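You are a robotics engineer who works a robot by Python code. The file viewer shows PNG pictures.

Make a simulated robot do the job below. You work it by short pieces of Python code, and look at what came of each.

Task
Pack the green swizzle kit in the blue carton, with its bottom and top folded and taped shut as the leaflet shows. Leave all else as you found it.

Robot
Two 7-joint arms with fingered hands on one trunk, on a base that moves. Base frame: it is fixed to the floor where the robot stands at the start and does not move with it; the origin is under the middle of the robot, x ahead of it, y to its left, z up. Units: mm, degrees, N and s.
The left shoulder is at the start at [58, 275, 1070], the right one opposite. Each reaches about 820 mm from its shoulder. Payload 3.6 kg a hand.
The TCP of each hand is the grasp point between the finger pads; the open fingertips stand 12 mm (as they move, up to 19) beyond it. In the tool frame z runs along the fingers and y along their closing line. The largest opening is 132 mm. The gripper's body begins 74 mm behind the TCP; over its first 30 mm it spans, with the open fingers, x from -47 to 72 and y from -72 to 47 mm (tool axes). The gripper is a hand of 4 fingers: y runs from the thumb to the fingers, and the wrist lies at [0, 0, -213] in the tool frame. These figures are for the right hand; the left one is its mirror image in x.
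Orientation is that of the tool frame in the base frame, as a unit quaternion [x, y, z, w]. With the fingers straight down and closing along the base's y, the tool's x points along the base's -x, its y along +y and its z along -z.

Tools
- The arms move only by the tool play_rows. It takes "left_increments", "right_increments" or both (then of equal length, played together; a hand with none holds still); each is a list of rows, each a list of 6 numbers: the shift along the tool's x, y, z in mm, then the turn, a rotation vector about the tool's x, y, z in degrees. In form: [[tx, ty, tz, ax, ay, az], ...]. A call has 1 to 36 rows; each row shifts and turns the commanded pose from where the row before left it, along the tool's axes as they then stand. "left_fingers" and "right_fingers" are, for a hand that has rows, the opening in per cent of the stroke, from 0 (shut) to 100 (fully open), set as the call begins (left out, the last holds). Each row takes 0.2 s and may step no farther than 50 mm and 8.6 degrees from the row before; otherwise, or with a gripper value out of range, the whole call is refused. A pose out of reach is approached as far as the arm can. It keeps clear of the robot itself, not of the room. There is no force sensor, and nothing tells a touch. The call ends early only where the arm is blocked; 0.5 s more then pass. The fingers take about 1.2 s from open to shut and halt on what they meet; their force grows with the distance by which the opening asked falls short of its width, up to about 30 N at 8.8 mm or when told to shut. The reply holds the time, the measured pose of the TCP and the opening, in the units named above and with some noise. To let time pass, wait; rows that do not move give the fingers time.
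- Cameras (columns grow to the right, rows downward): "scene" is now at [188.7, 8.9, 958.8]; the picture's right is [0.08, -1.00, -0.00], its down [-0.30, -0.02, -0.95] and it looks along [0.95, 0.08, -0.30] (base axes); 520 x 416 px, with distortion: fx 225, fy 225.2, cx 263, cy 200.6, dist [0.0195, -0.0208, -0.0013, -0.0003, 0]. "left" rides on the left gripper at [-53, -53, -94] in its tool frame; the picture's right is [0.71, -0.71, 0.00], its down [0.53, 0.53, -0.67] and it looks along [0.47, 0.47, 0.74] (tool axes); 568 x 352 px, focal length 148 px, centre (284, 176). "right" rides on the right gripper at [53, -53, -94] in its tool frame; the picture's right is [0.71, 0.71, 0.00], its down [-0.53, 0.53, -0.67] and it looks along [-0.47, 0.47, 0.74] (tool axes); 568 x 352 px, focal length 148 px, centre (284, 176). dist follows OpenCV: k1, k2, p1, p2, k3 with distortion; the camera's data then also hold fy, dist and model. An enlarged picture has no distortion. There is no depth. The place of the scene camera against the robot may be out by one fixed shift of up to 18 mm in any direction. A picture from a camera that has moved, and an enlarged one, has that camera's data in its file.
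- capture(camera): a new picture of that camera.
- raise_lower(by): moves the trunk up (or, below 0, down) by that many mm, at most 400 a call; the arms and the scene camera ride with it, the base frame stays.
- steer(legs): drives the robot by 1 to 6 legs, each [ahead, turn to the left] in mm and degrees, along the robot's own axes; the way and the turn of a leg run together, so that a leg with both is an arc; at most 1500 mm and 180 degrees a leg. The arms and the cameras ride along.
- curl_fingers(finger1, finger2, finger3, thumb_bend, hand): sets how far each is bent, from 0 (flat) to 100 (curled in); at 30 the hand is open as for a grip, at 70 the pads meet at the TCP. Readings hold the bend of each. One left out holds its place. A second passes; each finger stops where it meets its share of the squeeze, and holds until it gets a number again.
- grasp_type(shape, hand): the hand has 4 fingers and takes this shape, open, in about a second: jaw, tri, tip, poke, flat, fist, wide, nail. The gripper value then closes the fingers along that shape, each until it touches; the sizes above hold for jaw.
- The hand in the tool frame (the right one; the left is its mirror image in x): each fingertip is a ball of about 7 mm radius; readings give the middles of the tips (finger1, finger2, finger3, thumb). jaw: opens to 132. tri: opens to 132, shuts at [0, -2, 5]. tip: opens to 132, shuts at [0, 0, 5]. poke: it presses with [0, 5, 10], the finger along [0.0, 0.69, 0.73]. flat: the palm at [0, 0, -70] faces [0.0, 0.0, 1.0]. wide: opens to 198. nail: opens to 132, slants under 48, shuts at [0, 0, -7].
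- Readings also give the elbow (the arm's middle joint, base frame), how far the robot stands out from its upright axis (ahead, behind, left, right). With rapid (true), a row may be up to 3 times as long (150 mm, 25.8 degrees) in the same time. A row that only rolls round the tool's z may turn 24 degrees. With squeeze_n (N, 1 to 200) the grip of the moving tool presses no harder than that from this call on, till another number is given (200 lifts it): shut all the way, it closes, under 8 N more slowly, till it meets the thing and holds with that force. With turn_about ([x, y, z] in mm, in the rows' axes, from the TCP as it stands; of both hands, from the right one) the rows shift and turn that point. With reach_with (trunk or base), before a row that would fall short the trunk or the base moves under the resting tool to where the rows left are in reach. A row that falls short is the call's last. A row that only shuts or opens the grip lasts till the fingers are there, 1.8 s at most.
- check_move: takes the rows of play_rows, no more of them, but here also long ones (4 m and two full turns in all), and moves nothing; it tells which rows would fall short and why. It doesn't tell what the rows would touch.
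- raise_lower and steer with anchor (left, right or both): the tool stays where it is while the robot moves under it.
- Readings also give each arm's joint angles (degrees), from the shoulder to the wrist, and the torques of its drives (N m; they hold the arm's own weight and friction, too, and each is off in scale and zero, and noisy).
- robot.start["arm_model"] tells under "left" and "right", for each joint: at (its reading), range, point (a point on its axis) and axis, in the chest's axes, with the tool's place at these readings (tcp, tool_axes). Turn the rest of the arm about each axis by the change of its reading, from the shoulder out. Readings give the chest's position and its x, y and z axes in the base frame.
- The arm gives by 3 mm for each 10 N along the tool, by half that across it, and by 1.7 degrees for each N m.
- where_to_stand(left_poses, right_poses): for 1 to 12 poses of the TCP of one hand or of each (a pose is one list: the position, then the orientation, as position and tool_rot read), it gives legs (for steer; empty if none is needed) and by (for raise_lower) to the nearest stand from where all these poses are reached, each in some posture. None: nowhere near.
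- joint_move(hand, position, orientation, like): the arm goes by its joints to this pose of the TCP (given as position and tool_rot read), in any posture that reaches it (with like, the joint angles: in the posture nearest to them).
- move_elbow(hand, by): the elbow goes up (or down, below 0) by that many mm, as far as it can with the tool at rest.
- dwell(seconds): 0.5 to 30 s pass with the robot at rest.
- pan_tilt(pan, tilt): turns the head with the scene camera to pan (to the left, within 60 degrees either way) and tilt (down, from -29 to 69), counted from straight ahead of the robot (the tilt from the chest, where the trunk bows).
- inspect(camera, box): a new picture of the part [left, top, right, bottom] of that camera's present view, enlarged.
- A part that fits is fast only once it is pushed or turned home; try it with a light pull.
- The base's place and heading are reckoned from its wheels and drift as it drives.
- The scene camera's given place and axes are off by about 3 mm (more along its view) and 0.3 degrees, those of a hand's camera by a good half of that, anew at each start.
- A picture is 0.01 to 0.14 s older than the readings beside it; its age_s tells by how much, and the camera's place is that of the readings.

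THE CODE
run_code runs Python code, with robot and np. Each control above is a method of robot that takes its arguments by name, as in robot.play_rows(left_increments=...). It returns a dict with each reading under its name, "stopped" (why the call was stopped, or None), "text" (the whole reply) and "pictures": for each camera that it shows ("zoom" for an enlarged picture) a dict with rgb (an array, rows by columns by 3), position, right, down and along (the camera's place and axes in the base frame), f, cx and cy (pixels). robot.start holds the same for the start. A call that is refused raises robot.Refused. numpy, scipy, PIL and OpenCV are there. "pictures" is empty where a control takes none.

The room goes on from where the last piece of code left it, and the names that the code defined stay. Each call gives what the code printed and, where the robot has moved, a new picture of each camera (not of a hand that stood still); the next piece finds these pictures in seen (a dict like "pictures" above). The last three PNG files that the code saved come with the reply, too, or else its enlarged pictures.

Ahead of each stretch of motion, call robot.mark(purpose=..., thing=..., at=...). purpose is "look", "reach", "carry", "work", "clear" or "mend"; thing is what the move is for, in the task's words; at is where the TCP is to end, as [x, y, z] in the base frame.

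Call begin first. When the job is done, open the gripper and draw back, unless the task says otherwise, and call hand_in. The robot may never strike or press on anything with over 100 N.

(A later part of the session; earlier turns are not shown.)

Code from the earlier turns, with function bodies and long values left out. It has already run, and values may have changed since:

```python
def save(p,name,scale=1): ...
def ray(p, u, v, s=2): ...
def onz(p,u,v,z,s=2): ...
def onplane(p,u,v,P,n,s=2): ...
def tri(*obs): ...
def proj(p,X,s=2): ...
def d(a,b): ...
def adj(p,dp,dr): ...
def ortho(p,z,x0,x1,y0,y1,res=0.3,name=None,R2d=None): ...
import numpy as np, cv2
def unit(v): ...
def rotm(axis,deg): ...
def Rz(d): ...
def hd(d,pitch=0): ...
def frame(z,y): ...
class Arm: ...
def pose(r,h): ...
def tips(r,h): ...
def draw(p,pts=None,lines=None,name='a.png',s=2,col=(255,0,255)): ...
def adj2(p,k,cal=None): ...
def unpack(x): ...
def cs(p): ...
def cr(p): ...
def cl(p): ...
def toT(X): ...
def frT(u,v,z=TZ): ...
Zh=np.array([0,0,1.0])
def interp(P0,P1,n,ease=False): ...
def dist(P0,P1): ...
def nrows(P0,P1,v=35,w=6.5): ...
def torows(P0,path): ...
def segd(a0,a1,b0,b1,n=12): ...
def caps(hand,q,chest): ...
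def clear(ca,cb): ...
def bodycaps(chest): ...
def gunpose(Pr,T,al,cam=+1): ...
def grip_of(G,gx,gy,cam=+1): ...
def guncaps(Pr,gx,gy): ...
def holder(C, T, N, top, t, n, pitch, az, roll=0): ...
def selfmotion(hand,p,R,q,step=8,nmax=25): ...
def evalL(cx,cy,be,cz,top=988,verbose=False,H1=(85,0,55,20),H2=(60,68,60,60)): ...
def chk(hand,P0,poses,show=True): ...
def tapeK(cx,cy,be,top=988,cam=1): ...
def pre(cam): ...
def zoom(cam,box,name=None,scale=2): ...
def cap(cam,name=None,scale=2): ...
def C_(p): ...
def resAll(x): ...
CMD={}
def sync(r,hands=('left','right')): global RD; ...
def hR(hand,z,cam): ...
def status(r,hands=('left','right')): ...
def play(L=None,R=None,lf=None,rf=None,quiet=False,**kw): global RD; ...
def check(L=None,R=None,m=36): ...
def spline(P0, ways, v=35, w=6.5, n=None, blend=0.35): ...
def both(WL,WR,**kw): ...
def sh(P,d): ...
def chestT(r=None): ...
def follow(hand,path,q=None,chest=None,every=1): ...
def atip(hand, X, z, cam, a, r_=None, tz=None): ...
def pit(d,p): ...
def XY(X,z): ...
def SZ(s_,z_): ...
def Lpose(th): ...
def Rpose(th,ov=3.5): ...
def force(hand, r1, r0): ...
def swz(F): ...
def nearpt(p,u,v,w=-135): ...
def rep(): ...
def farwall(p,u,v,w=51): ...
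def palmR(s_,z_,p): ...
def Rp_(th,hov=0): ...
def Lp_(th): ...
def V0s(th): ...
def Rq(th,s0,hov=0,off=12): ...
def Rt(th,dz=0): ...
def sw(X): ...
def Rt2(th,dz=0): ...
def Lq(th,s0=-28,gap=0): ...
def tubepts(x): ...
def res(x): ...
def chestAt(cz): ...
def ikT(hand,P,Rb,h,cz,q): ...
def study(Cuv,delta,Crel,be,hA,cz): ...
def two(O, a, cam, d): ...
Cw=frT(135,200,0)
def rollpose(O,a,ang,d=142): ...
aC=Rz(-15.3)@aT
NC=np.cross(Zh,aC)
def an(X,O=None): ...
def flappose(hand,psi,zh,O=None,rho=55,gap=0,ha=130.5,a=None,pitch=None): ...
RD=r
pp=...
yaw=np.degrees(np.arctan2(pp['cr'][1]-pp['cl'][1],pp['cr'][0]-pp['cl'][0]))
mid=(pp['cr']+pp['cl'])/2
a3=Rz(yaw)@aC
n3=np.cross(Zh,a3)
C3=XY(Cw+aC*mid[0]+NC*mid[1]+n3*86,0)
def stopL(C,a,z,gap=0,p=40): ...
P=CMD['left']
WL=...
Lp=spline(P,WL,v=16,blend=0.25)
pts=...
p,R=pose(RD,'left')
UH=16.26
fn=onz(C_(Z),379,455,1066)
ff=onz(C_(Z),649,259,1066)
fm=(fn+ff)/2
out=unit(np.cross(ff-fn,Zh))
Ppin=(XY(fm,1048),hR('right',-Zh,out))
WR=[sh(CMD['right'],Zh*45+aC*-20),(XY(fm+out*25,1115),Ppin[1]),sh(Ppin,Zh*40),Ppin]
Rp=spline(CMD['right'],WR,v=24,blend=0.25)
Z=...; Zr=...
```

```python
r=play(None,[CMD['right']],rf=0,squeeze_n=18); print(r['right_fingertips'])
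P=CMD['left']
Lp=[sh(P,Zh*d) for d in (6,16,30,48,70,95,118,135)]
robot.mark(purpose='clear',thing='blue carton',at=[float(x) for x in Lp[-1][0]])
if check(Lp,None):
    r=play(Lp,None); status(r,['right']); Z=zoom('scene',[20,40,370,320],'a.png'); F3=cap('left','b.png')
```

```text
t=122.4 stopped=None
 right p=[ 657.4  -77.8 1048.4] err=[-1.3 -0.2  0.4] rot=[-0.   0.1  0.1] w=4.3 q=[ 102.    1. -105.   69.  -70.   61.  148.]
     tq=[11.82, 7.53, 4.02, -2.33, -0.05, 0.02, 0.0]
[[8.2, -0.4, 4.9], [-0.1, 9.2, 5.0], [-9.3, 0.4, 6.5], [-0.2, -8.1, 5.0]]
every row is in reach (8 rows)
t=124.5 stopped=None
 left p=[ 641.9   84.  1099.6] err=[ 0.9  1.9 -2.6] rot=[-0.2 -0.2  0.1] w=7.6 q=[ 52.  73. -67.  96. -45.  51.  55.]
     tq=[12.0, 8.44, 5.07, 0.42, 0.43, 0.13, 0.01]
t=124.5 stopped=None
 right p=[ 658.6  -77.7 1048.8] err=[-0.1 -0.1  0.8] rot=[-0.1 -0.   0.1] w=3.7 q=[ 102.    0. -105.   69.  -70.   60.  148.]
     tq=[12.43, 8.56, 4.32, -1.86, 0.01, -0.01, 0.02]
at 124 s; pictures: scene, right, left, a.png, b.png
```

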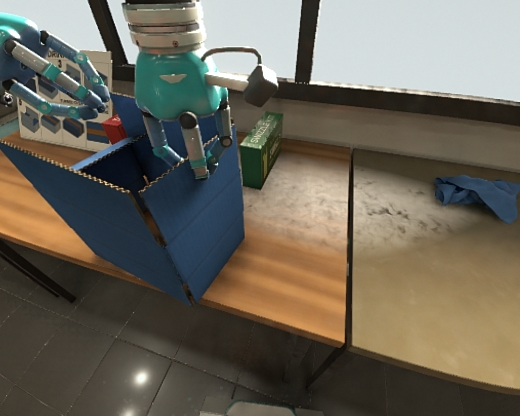

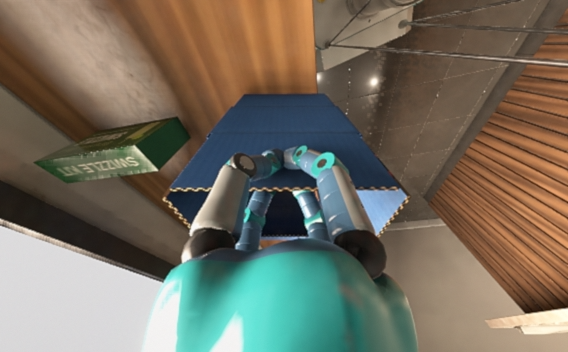

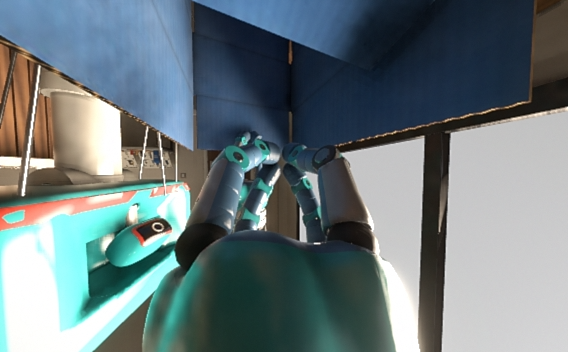

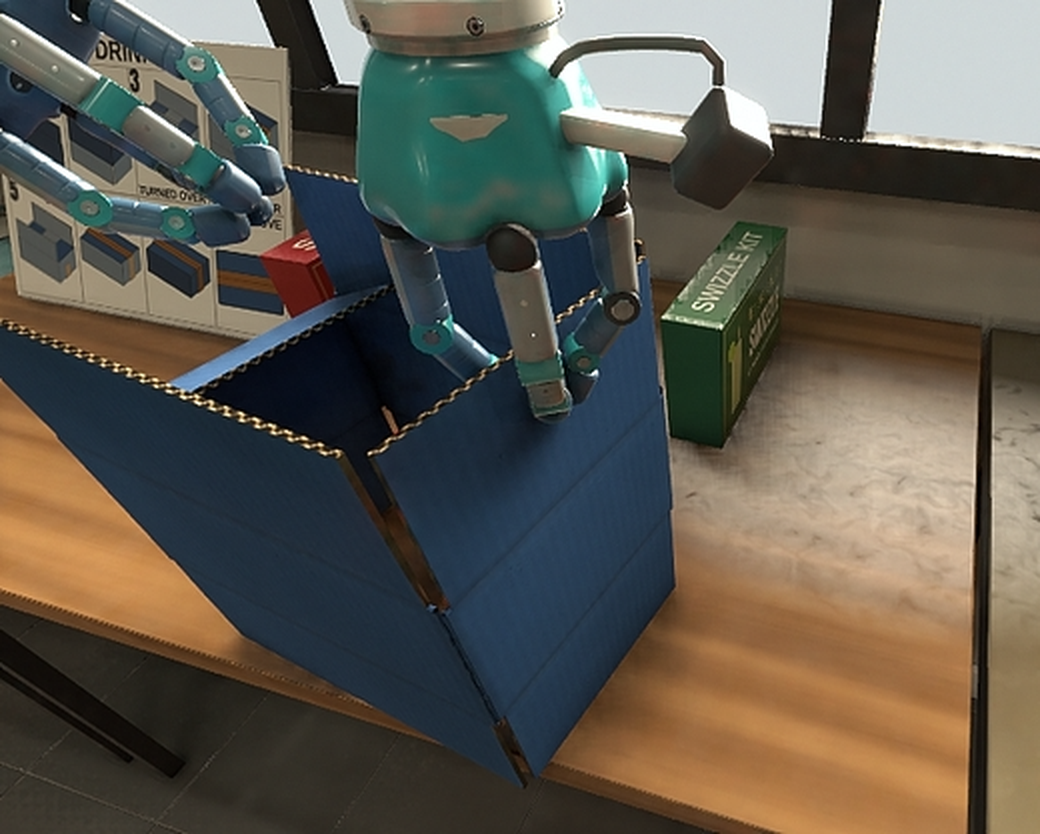

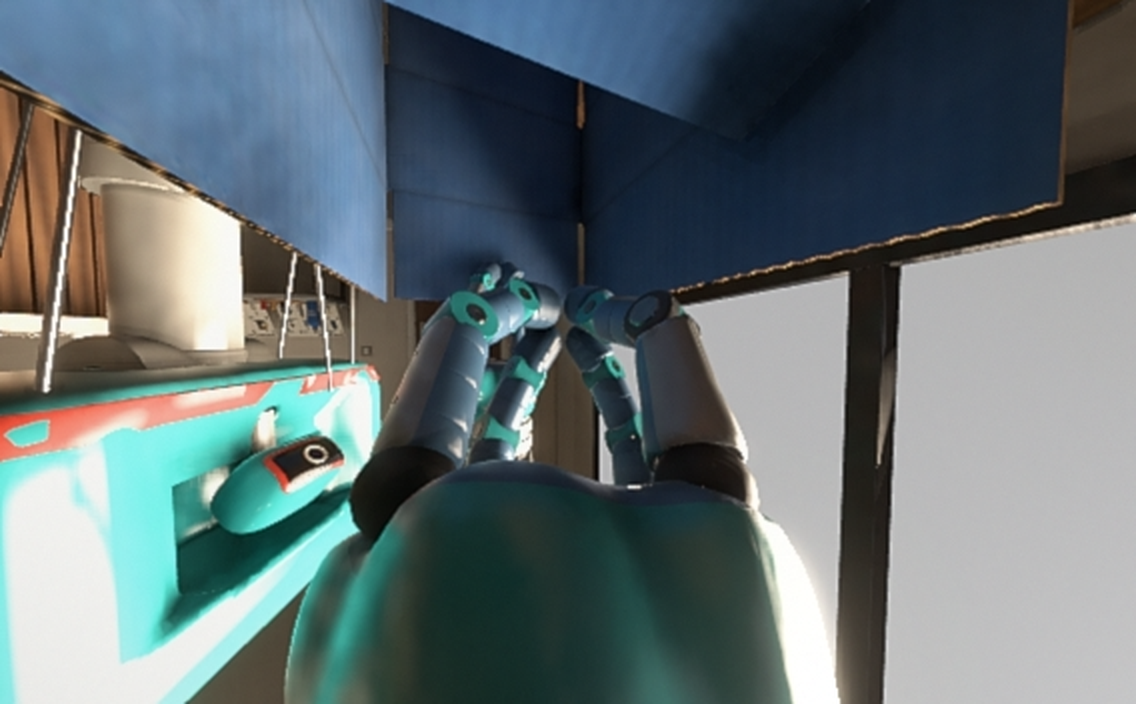

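```python
def cframe(u,v,de): return frT(u,v,0),Rz(UH+de)
O0,R0=cframe(91,367,81); P=CMD['right']; rel=(R0.T@(P[0]-O0),R0.T@P[1])
ways=[]
for st in [(84,342,85),(95,285,93),(107,238,97),(135,200,100)]:
    O,R=cframe(*st); ways.append((O+R@rel[0]+Zh*1.0,R@rel[1]))
Rp=spline(P,ways,v=14,w=3,blend=0.2); print(len(Rp))
if check(None,Rp):
    robot.mark(purpose='mend',thing='blue carton, back to its place',at=[float(x) for x in Rp[-1][0]])
    r=play(None,Rp); Z=zoom('scene',[60,40,400,310],'a.png'); F3=cap('left','b.png')
```

```text
14
every row is in reach (14 rows)
t=127.9 stopped=None
 right p=[ 788.3 -212.  1050. ] err=[-0.5  0.9  1. ] rot=[-0.3 -0.  -0.2] w=3.1 q=[  98.   29. -110.   89.  -76.   56.  120.]
     tq=[13.57, 5.67, 4.37, -1.41, -0.02, 0.05, 0.05]
at 128 s; pictures: scene, right, a.png, b.png
```

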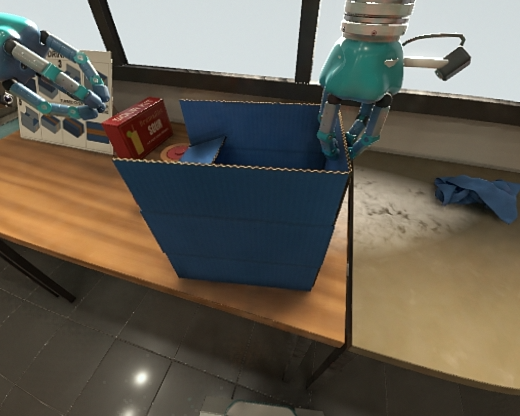

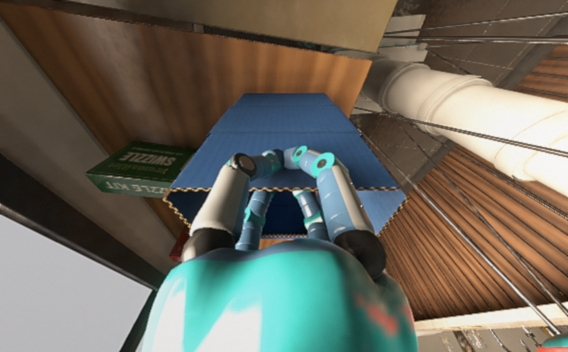

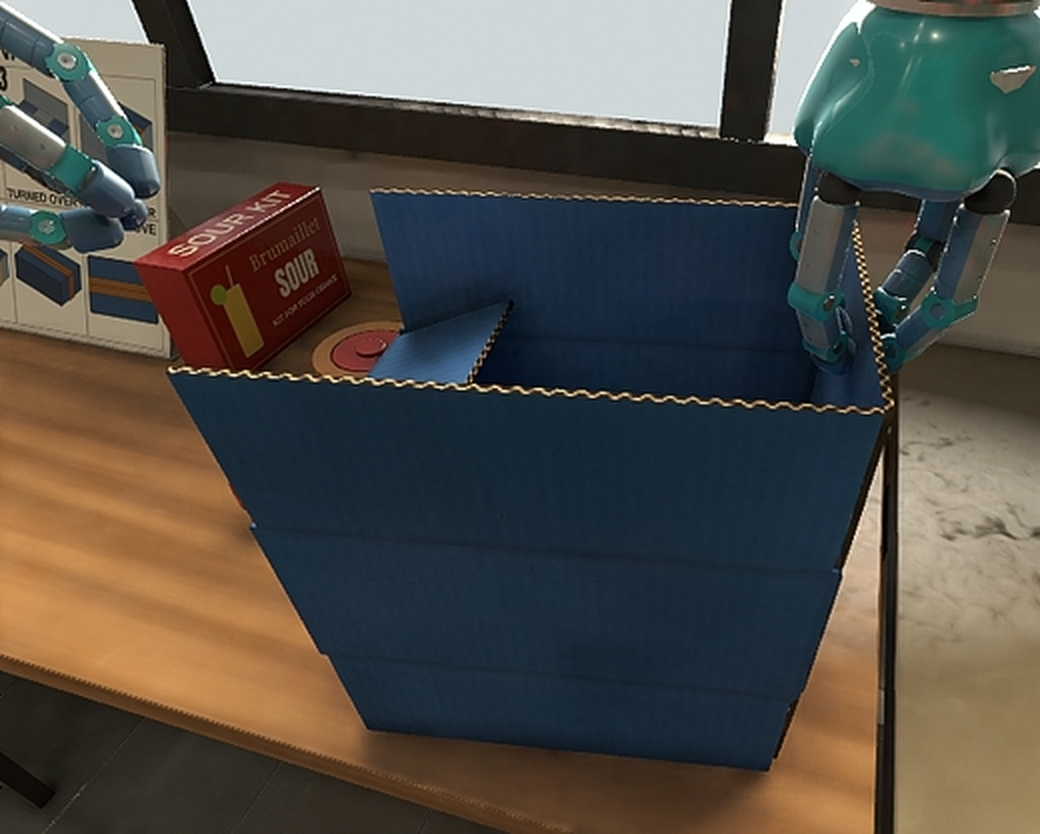

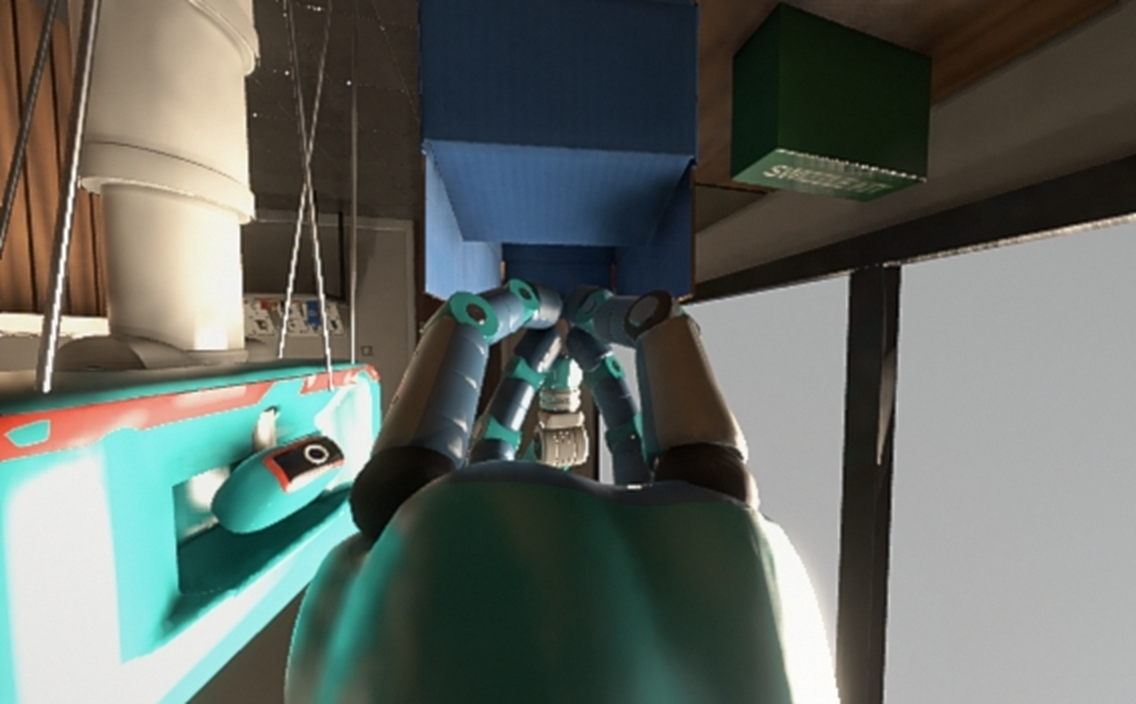

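```python
import inspect as _i
S=cap('scene','s.png')
PL=cap('left','l.png'); PR=cap('right','r.png')
for h in ['left','right']:
    print(h,pose(RD,h)[0].round(1),CMD[h][0].round(1)); print(pose(RD,h)[1].round(2))
print(RD['text'][:1800])
print(Cw,aC,NC)
```

```text
left [ 641.8   84.  1099.7] [ 641.    82.1 1102.2]
[[ 0.8 -0.4  0.4]
 [-0.1 -0.7 -0.7]
 [ 0.5  0.5 -0.6]]
right [ 788.3 -212.  1050. ] [ 788.8 -212.9 1049. ]
[[-0.4 -0.9  0. ]
 [-0.9  0.4 -0. ]
 [ 0.  -0.  -1. ]]
time: 127.9
left_position: [641.8, 84.0, 1099.7]
left_tool_rot: [0.896, -0.132, 0.254, 0.341]
left_width: 7.6
left_shape: jaw
left_bend: [68.0, 68.0, 67.0, 68.0]
left_fingertips: [[-10.9, 0.1, 5.2], [-0.6, 10.8, 5.1], [11.7, 0.2, 4.4], [-0.3, -10.1, 5.5]]
left_joint angles: [51.6, 72.6, -66.8, 95.6, -44.9, 51.1, 54.7]
left_joint torques: [11.73, 9.04, 5.12, 0.8, 0.36, -0.02, -0.01]
left_elbow: [286.7, 234.6, 1329.5]
right_position: [788.3, -212.0, 1050.0]
right_tool_rot: [-0.557, 0.83, -0.002, -0.001]
right_width: 3.1
right_shape: jaw
right_bend: [70.0, 70.0, 69.0, 69.0]
right_fingertips: [[6.7, 0.2, 4.5], [-0.5, 8.4, 4.4], [-8.0, -0.2, 5.5], [-0.4, -6.6, 5.1]]
right_joint angles: [97.8, 28.7, -110.0, 88.7, -76.2, 55.7, 120.5]
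right_joint torques: [13.57, 5.67, 4.37, -1.41, -0.02, 0.05, 0.05]
right_elbow: [795.3, -456.6, 1424.1]
right joints allow a turn about the tool's z of: [80.0, -290.0]
trunk travel left (down, up): [-633.0, 42.0]
robot x, y, heading: [350.1, -339.5, 26.3]
stands out: [498.0, 260.0, 612.0, 371.0]
chest position: [348.7, -338.5, 1358.4]
chest axes: [[0.8983, 0.4393, -0.0013], [-0.4393, 0.8983, -0.0001], [0.0012, 0.0007, 1.0]]
head pan, tilt: [6.0, 43.9]
[730.4 -96.4   0. ] [ 0.4 -0.9  0. ] [ 0.9  0.4 -0. ]
at 128 s; pictures: s.png, l.png, r.png
```

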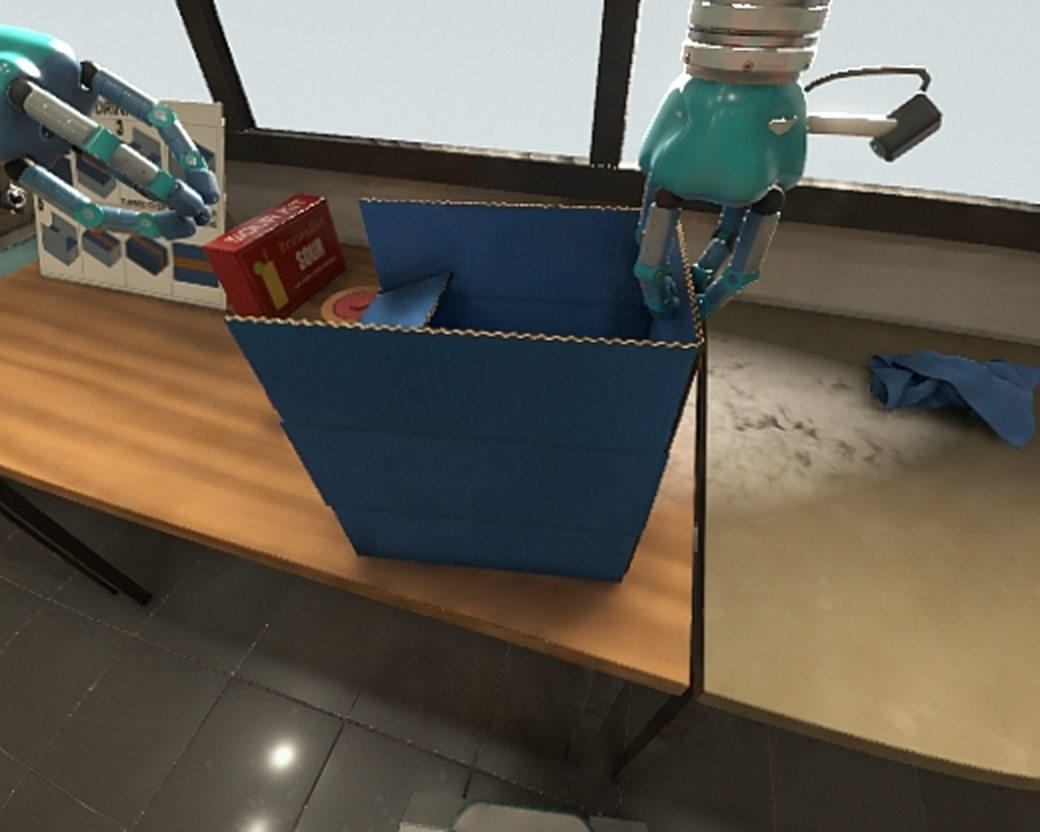

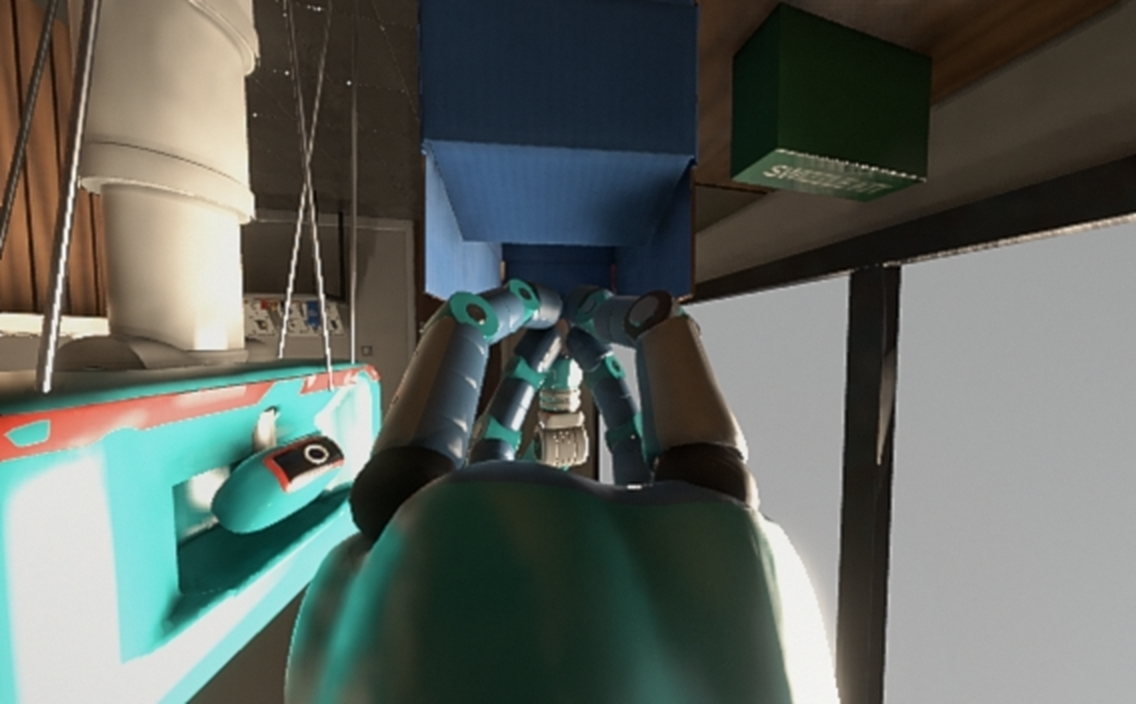

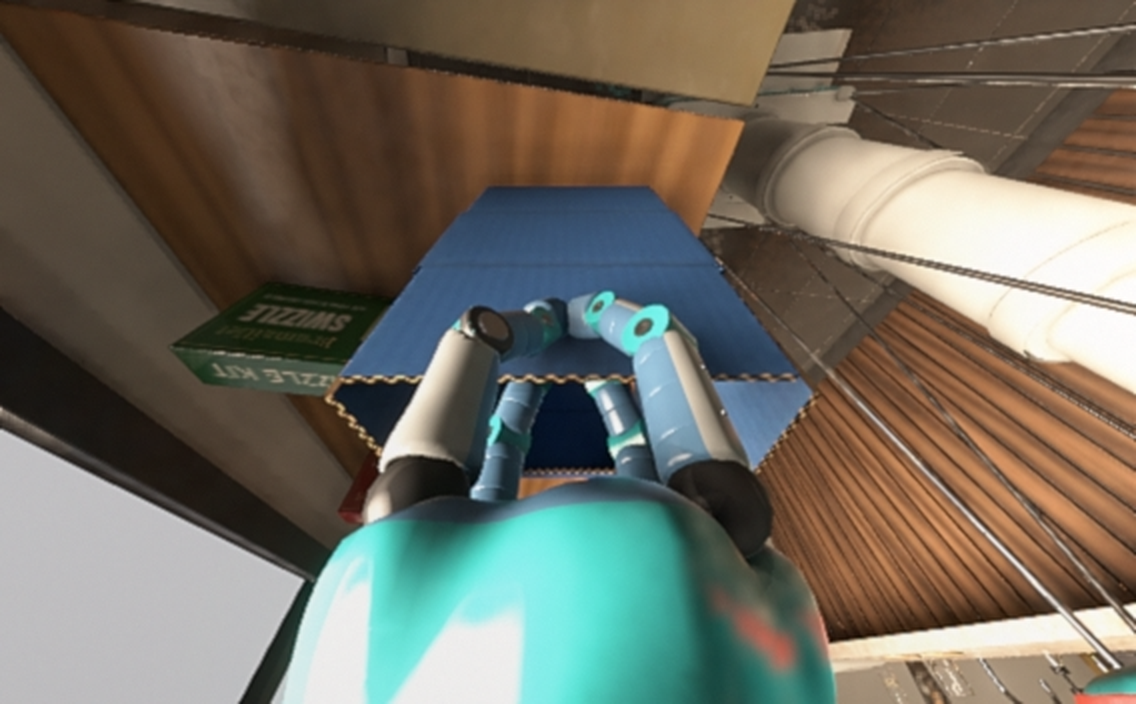

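```python
Zc=C_(Z)
for nm,uv,z in [('crease L',(250,527),985),('crease R',(842,571),985),('bot L',(368,728),799),('bot R',(770,770),799),('top L',(166,373),1069),('top R',(884,412),1069),('far top L',(370,189),1069)]:
    X=onz(Zc,*uv,z); print(nm,X.round(1),an(X).round(1))
Rc=C_(PR)
for nm,uv,z in [('R crease far',(415,267),982),('R crease near',(721,262),982),('R bot far',(488,187),799),('R bot near',(650,187),799),('flap top far',(343,379),1067),('flap top near',(797,378),1067),('long far tip',(329,398),1069),('long near tip',(815,397),1069)]:
    X=onz(Rc,*uv,z); print(nm,X.round(1),an(X).round(1))
Lc=C_(PL)
for nm,uv,z in [('L crease near',(424,142),982),('L crease far',(694,156),982)]:
    X=onz(Lc,*uv,z); print(nm,X.round(1),an(X).round(1))
def boxlines(C,a,N,z0,z1,ha=132,hn=86.5):
    P=[C+a*i*ha+N*j*hn for i,j in [(-1,-1),(1,-1),(1,1),(-1,1),(-1,-1)]]
    return [[XY(p,z0) for p in P],[XY(p,z1) for p in P]]+[[XY(p,z0),XY(p,z1)] for p in P[:4]]
draw(C_(S),lines=boxlines(Cw,aC,NC,883,985)+boxlines(Cw,aC,NC,799,1069)[:2],name='a.png')
draw(Rc,lines=boxlines(Cw,aC,NC,883,985)+boxlines(Cw,aC,NC,799,1069)[:2],name='b.png')
draw(Lc,lines=boxlines(Cw,aC,NC,883,985)+boxlines(Cw,aC,NC,799,1069)[:2],name='c.png');
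```

```text
crease L [592.8 -10.5 985. ] [-137.8  -85.6  985. ]
crease R [ 711.  -246.6  985. ] [126.3 -83.6 985. ]
bot L [594.9 -16.4 799. ] [-131.5  -86.4  799. ]
bot R [ 706.5 -245.6  799. ] [123.5 -87.2 799. ]
top L [ 592.1  -12.7 1069. ] [-136.   -87.3 1069. ]
top R [ 709.5 -242.5 1069. ] [ 122.   -83.2 1069. ]
far top L [ 759.3   60.5 1069. ] [-128.1   95.  1069. ]
R crease far [ 871.5 -178.   982. ] [135.4  90.8 982. ]
R crease near [ 709.  -249.7  982. ] [128.2 -86.8 982. ]
R bot far [ 866.3 -180.6  799. ] [135.4  84.9 799. ]
R bot near [ 710.8 -246.1  799. ] [125.7 -83.6 799. ]
flap top far [ 866.4 -175.4 1067. ] [ 130.8   87.2 1067. ]
flap top near [ 707.5 -242.9 1067. ] [ 121.4  -85.1 1067. ]
long far tip [ 871.1 -163.8 1069. ] [ 122.5   96.6 1069. ]
long near tip [ 694.5 -238.8 1069. ] [ 112.  -95. 1069.]
L crease near [593.6 -16.1 982. ] [-132.4  -87.4  982. ]
L crease far [751.3  51.8 982. ] [-123.8   84.   982. ]
at 128 s; pictures: a.png, b.png, c.png
```

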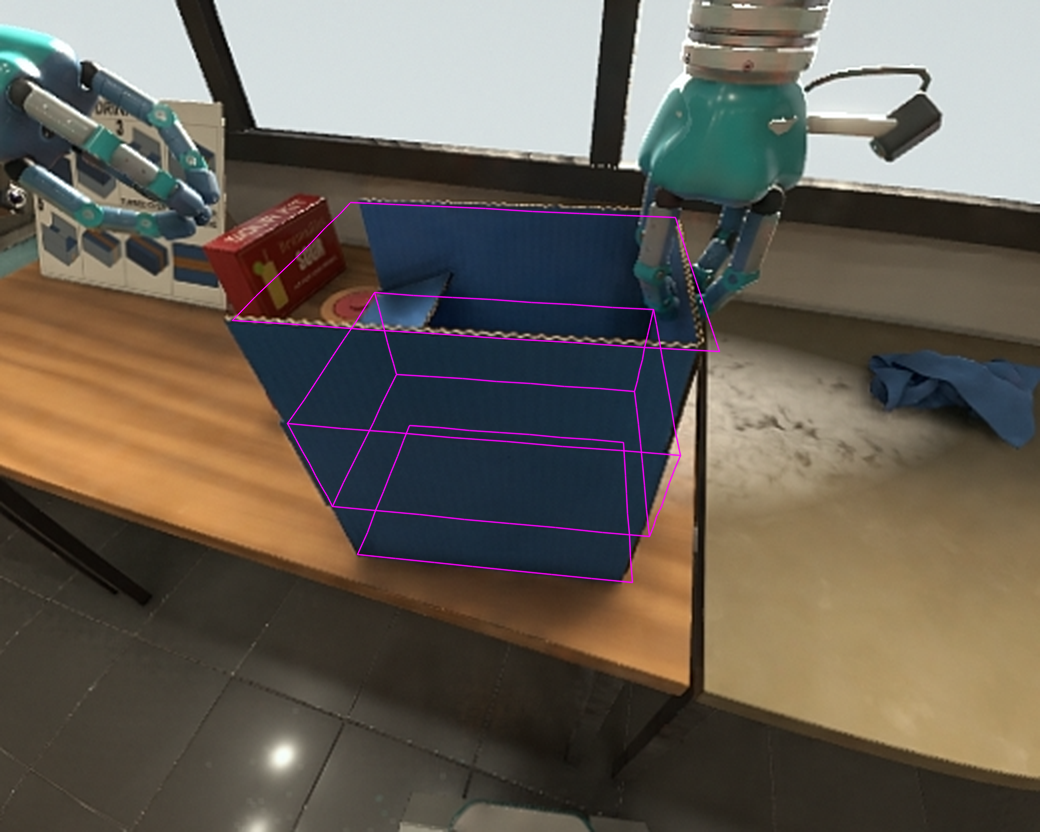

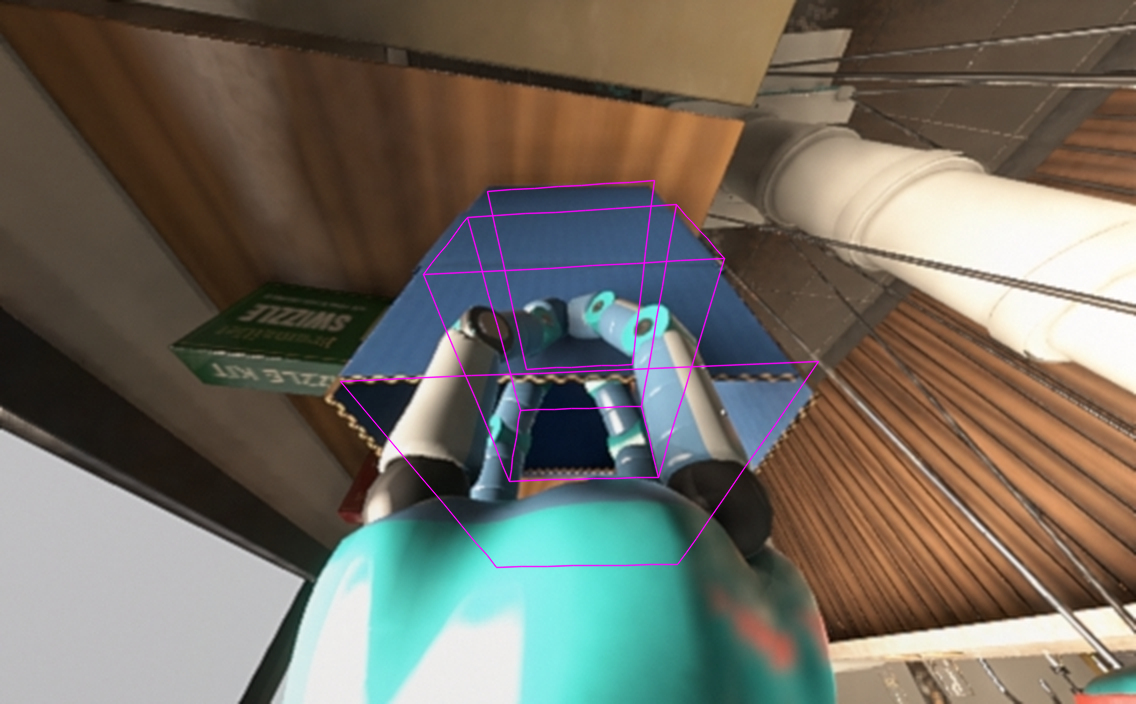

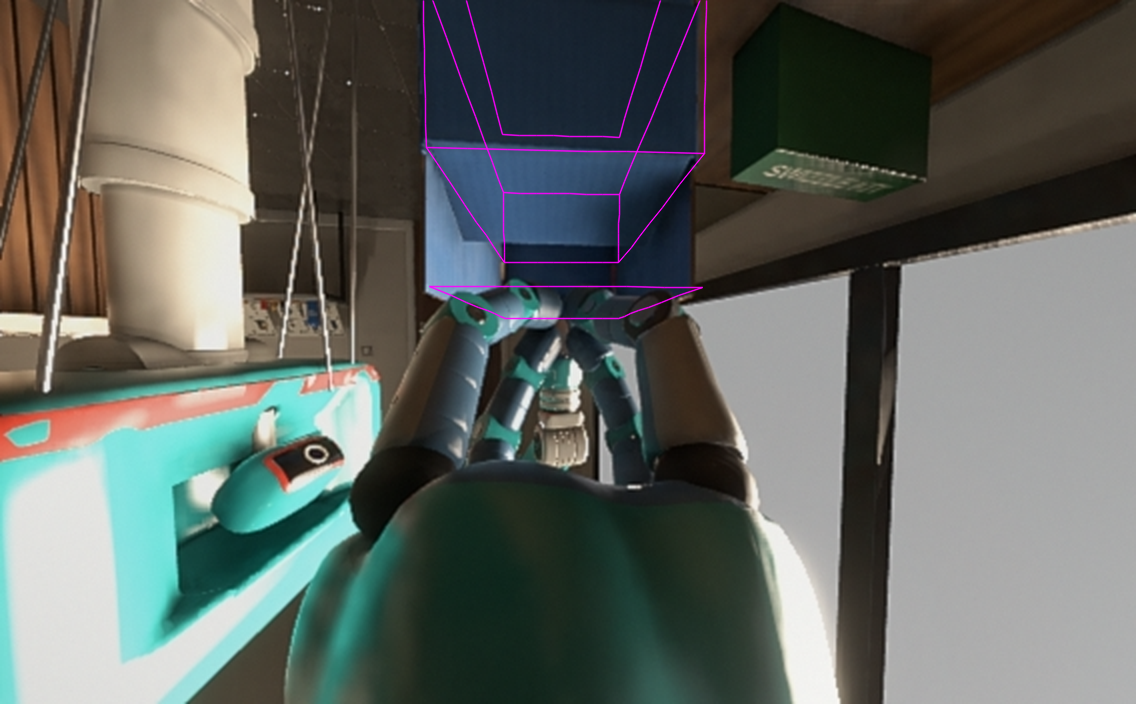

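```python
Cw=Cw+aC*0.5
aM=unit(aC-0.025*NC)
def rj(pc): return 7+0.66*pc
def straddle(hand,a_in,zb,pc,O=None,a=None):
    O=Cw if O is None else O; a=aM if a is None else a
    out=a if hand=='right' else -a
    return (XY(O+out*(a_in+rj(pc)/np.sqrt(2)),zb+5),hR(hand,-Zh,out))
def ballat(psi,rho,zh=982,ha=130.5,off=9):
    t=np.radians(psi); return ha-rho*np.sin(t)+off*np.cos(t), zh+rho*np.cos(t)+off*np.sin(t)
for ps in [0,20,40,56,75,90,105,120,135,150,155]: print(ps,np.round(ballat(ps,62),1))
WL=[straddle('left',84,1062,65),straddle('left',80,1025,65),straddle('left',72,992,65),straddle('left',70.5,960,65)]
Lr=spline(CMD['left'],WL,v=30)
print(len(Lr)); check(L=Lr)
WR=[straddle('right',150,1075,65),straddle('right',140,1044,65),straddle('right',100,1035,65),straddle('right',70,991,65),straddle('right',72,958,65),straddle('right',97,932,38)]
check(R=spline(CMD['right'],WR,v=30))
```

```text
0 [ 139.5 1044. ]
20 [ 117.8 1043.3]
40 [  97.5 1035.3]
56 [  84.1 1024.1]
75 [  72.9 1006.7]
90 [ 68.5 991. ]
105 [ 68.3 974.6]
120 [ 72.3 958.8]
135 [ 80.3 944.5]
150 [ 91.7 932.8]
155 [ 96.1 929.6]
12
every row is in reach (12 rows)
every row is in reach (9 rows)
at 128 s; pictures: scene
```

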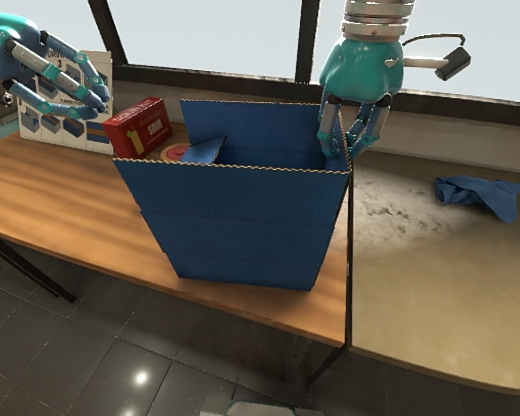

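```python
W1=spline(CMD['left'],[straddle('left',86,1062,65),straddle('left',82,1030,65)],v=30)
W2=spline(W1[-1],[straddle('left',74,995,65),straddle('left',72,962,65)],v=14)
robot.mark(purpose='work',thing='left short bottom flap of the blue carton',at=[float(x) for x in W2[-1][0]])
r=play(L=W1+W2,lf=65)
print(np.array([an(x) for x in tips(RD,'left')]).round(1))
print(np.array([an(x) for x in tips(RD,'right')]).round(1))
S=cap('scene','s.png');PL=cap('left','l.png'); PR=cap('right','r.png')
```

```text
t=131.2 stopped=None
 left p=[685.9   0.4 967.2] err=[ 0.1 -0.2  0.2] rot=[-0.3 -0.8  0.3] w=86.3 q=[ 76.  38. -98.  89. -97.  61. 112.]
     tq=[14.76, 4.87, 3.16, 0.7, 0.01, 0.29, 0.09]
[[-142.2  -31.3  961.9]
 [ -72.3  -33.   961.8]
 [ -70.8   37.2  963.1]
 [-141.4   38.4  960.8]]
[[ 133.1   -3.8 1046. ]
 [ 122.3   -4.1 1045.8]
 [ 123.8    7.2 1044.7]
 [ 133.6    5.8 1045.1]]
at 131 s; pictures: scene, left, s.png, l.png, r.png
```

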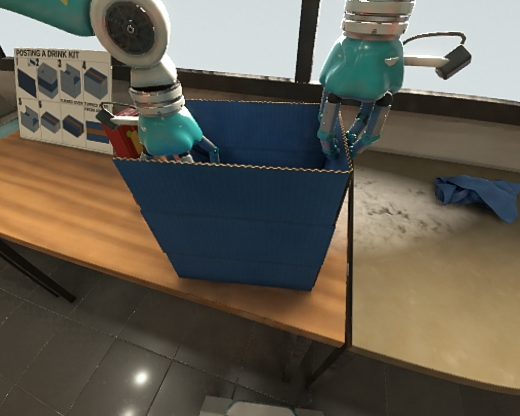

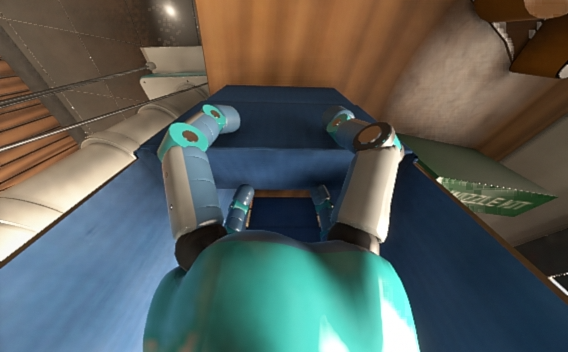

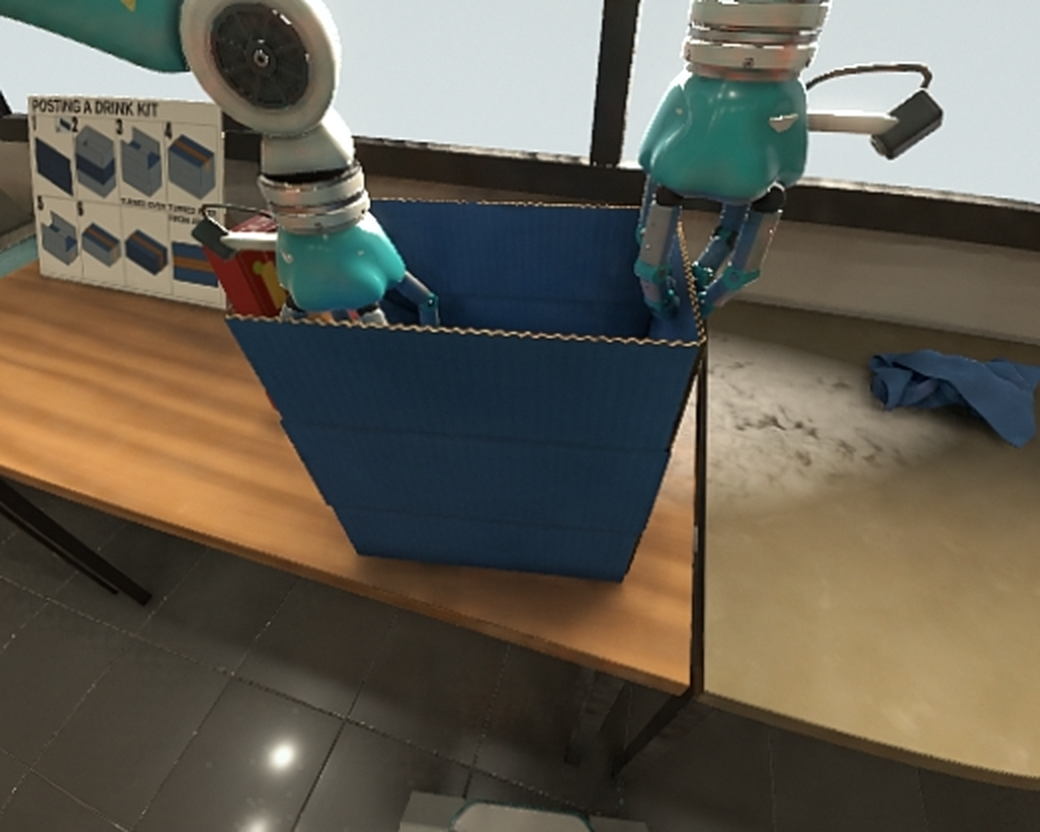

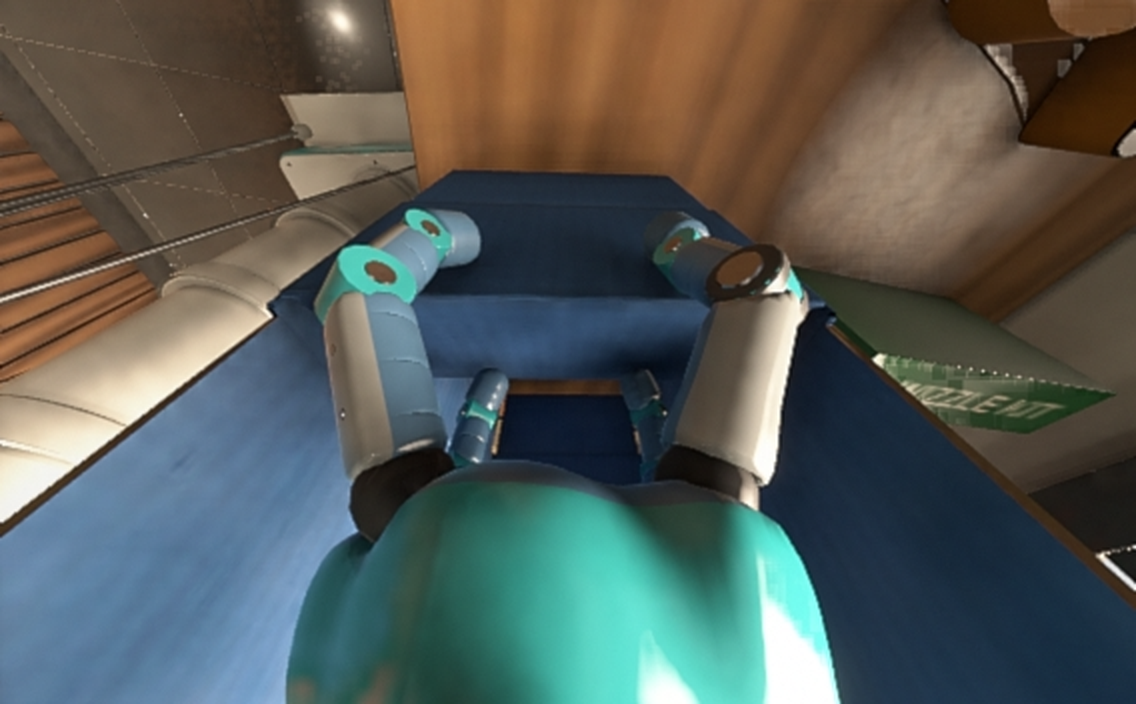

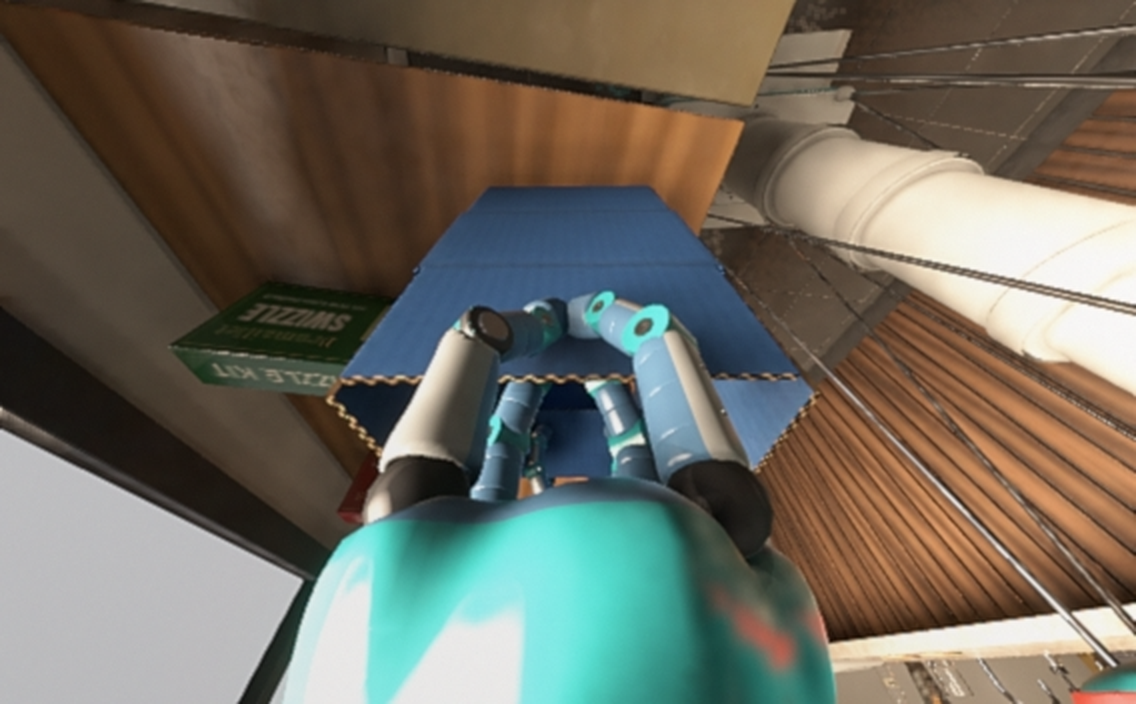

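```python
P0=CMD['right']
W=[P0]+spline(P0,[straddle('right',108,1088,65),straddle('right',152,1088,65),straddle('right',152,1046,65)],v=25,blend=0.3)
for p in W: print(an(p[0]).round(0),end='')
robot.mark(purpose='reach',thing='right short bottom flap of the blue carton',at=[float(x) for x in W[-1][0]])
r=play(R=W,rf=65,squeeze_n=200)
print(np.array([an(x) for x in tips(RD,'right')]).round(1))
PR=cap('right','r.png')
```

```text
[ 130.    1. 1049.][ 136.   -1. 1070.][ 148.   -3. 1084.][ 164.   -4. 1091.][ 178.   -4. 1086.][ 187.   -5. 1073.][ 187.   -5. 1051.]t=134.3 stopped=None
 right p=[ 807.3 -268.9 1050.9] err=[-1.6 -1.9 -0.1] rot=[-0.2  0.  -0.2] w=85.8 q=[  97.   38. -112.   97.  -79.   54.  118.]
     tq=[13.02, 6.34, 4.19, -1.12, -0.06, 0.04, 0.05]
[[ 223.1  -42.3 1045.5]
 [ 152.5  -41.4 1046.4]
 [ 154.    29.3 1045. ]
 [ 223.6   26.9 1046.6]]
at 134 s; pictures: scene, right, r.png
```

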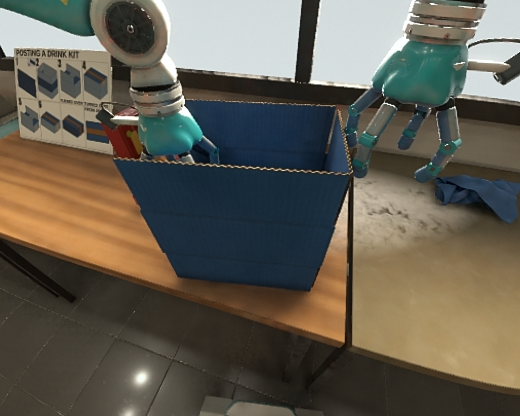

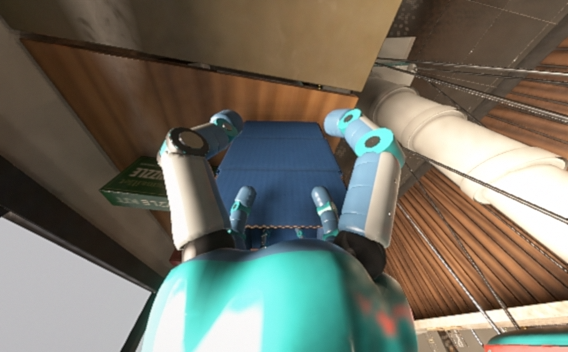

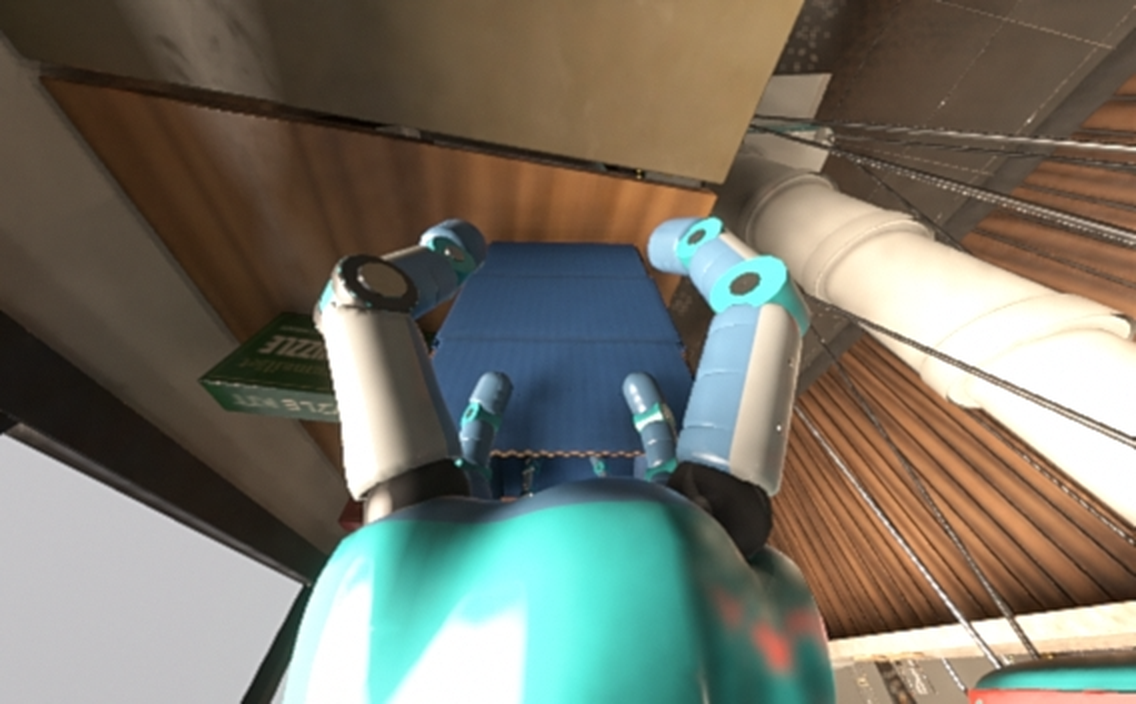

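```python
W=[straddle('right',*ballat(ps,rho),65) for ps,rho in [(0,62),(9,62),(18,62),(28,62),(38,62)]]
robot.mark(purpose='work',thing='right short bottom flap of the blue carton',at=[float(x) for x in straddle('right',72,962,65)[0]])
r=play(R=W)
print(np.array([an(x) for x in tips(RD,'right')]).round(1))
print(np.array([an(x) for x in tips(RD,'left')]).round(1))
S=cap('scene','s.png');PR=cap('right','r.png')
```

```text
t=135.8 stopped=None
 right p=[ 786.4 -221.5 1041.4] err=[-0.5 -2.3  0. ] rot=[-0.3  0.1 -0.4] w=84.0 q=[  97.   30. -110.   91.  -78.   55.  120.]
     tq=[12.64, 2.92, 5.81, -1.35, 0.11, -0.64, 0.02]
[[ 171.2  -40.3 1036.2]
 [ 101.9  -37.4 1036.9]
 [ 105.1   29.8 1036.4]
 [ 172.    28.9 1037.1]]
[[-145.6  -33.7  961.3]
 [ -73.6  -33.4  961.5]
 [ -73.4   35.5  962.2]
 [-142.7   38.   961.7]]
at 136 s; pictures: scene, right, s.png, r.png
```

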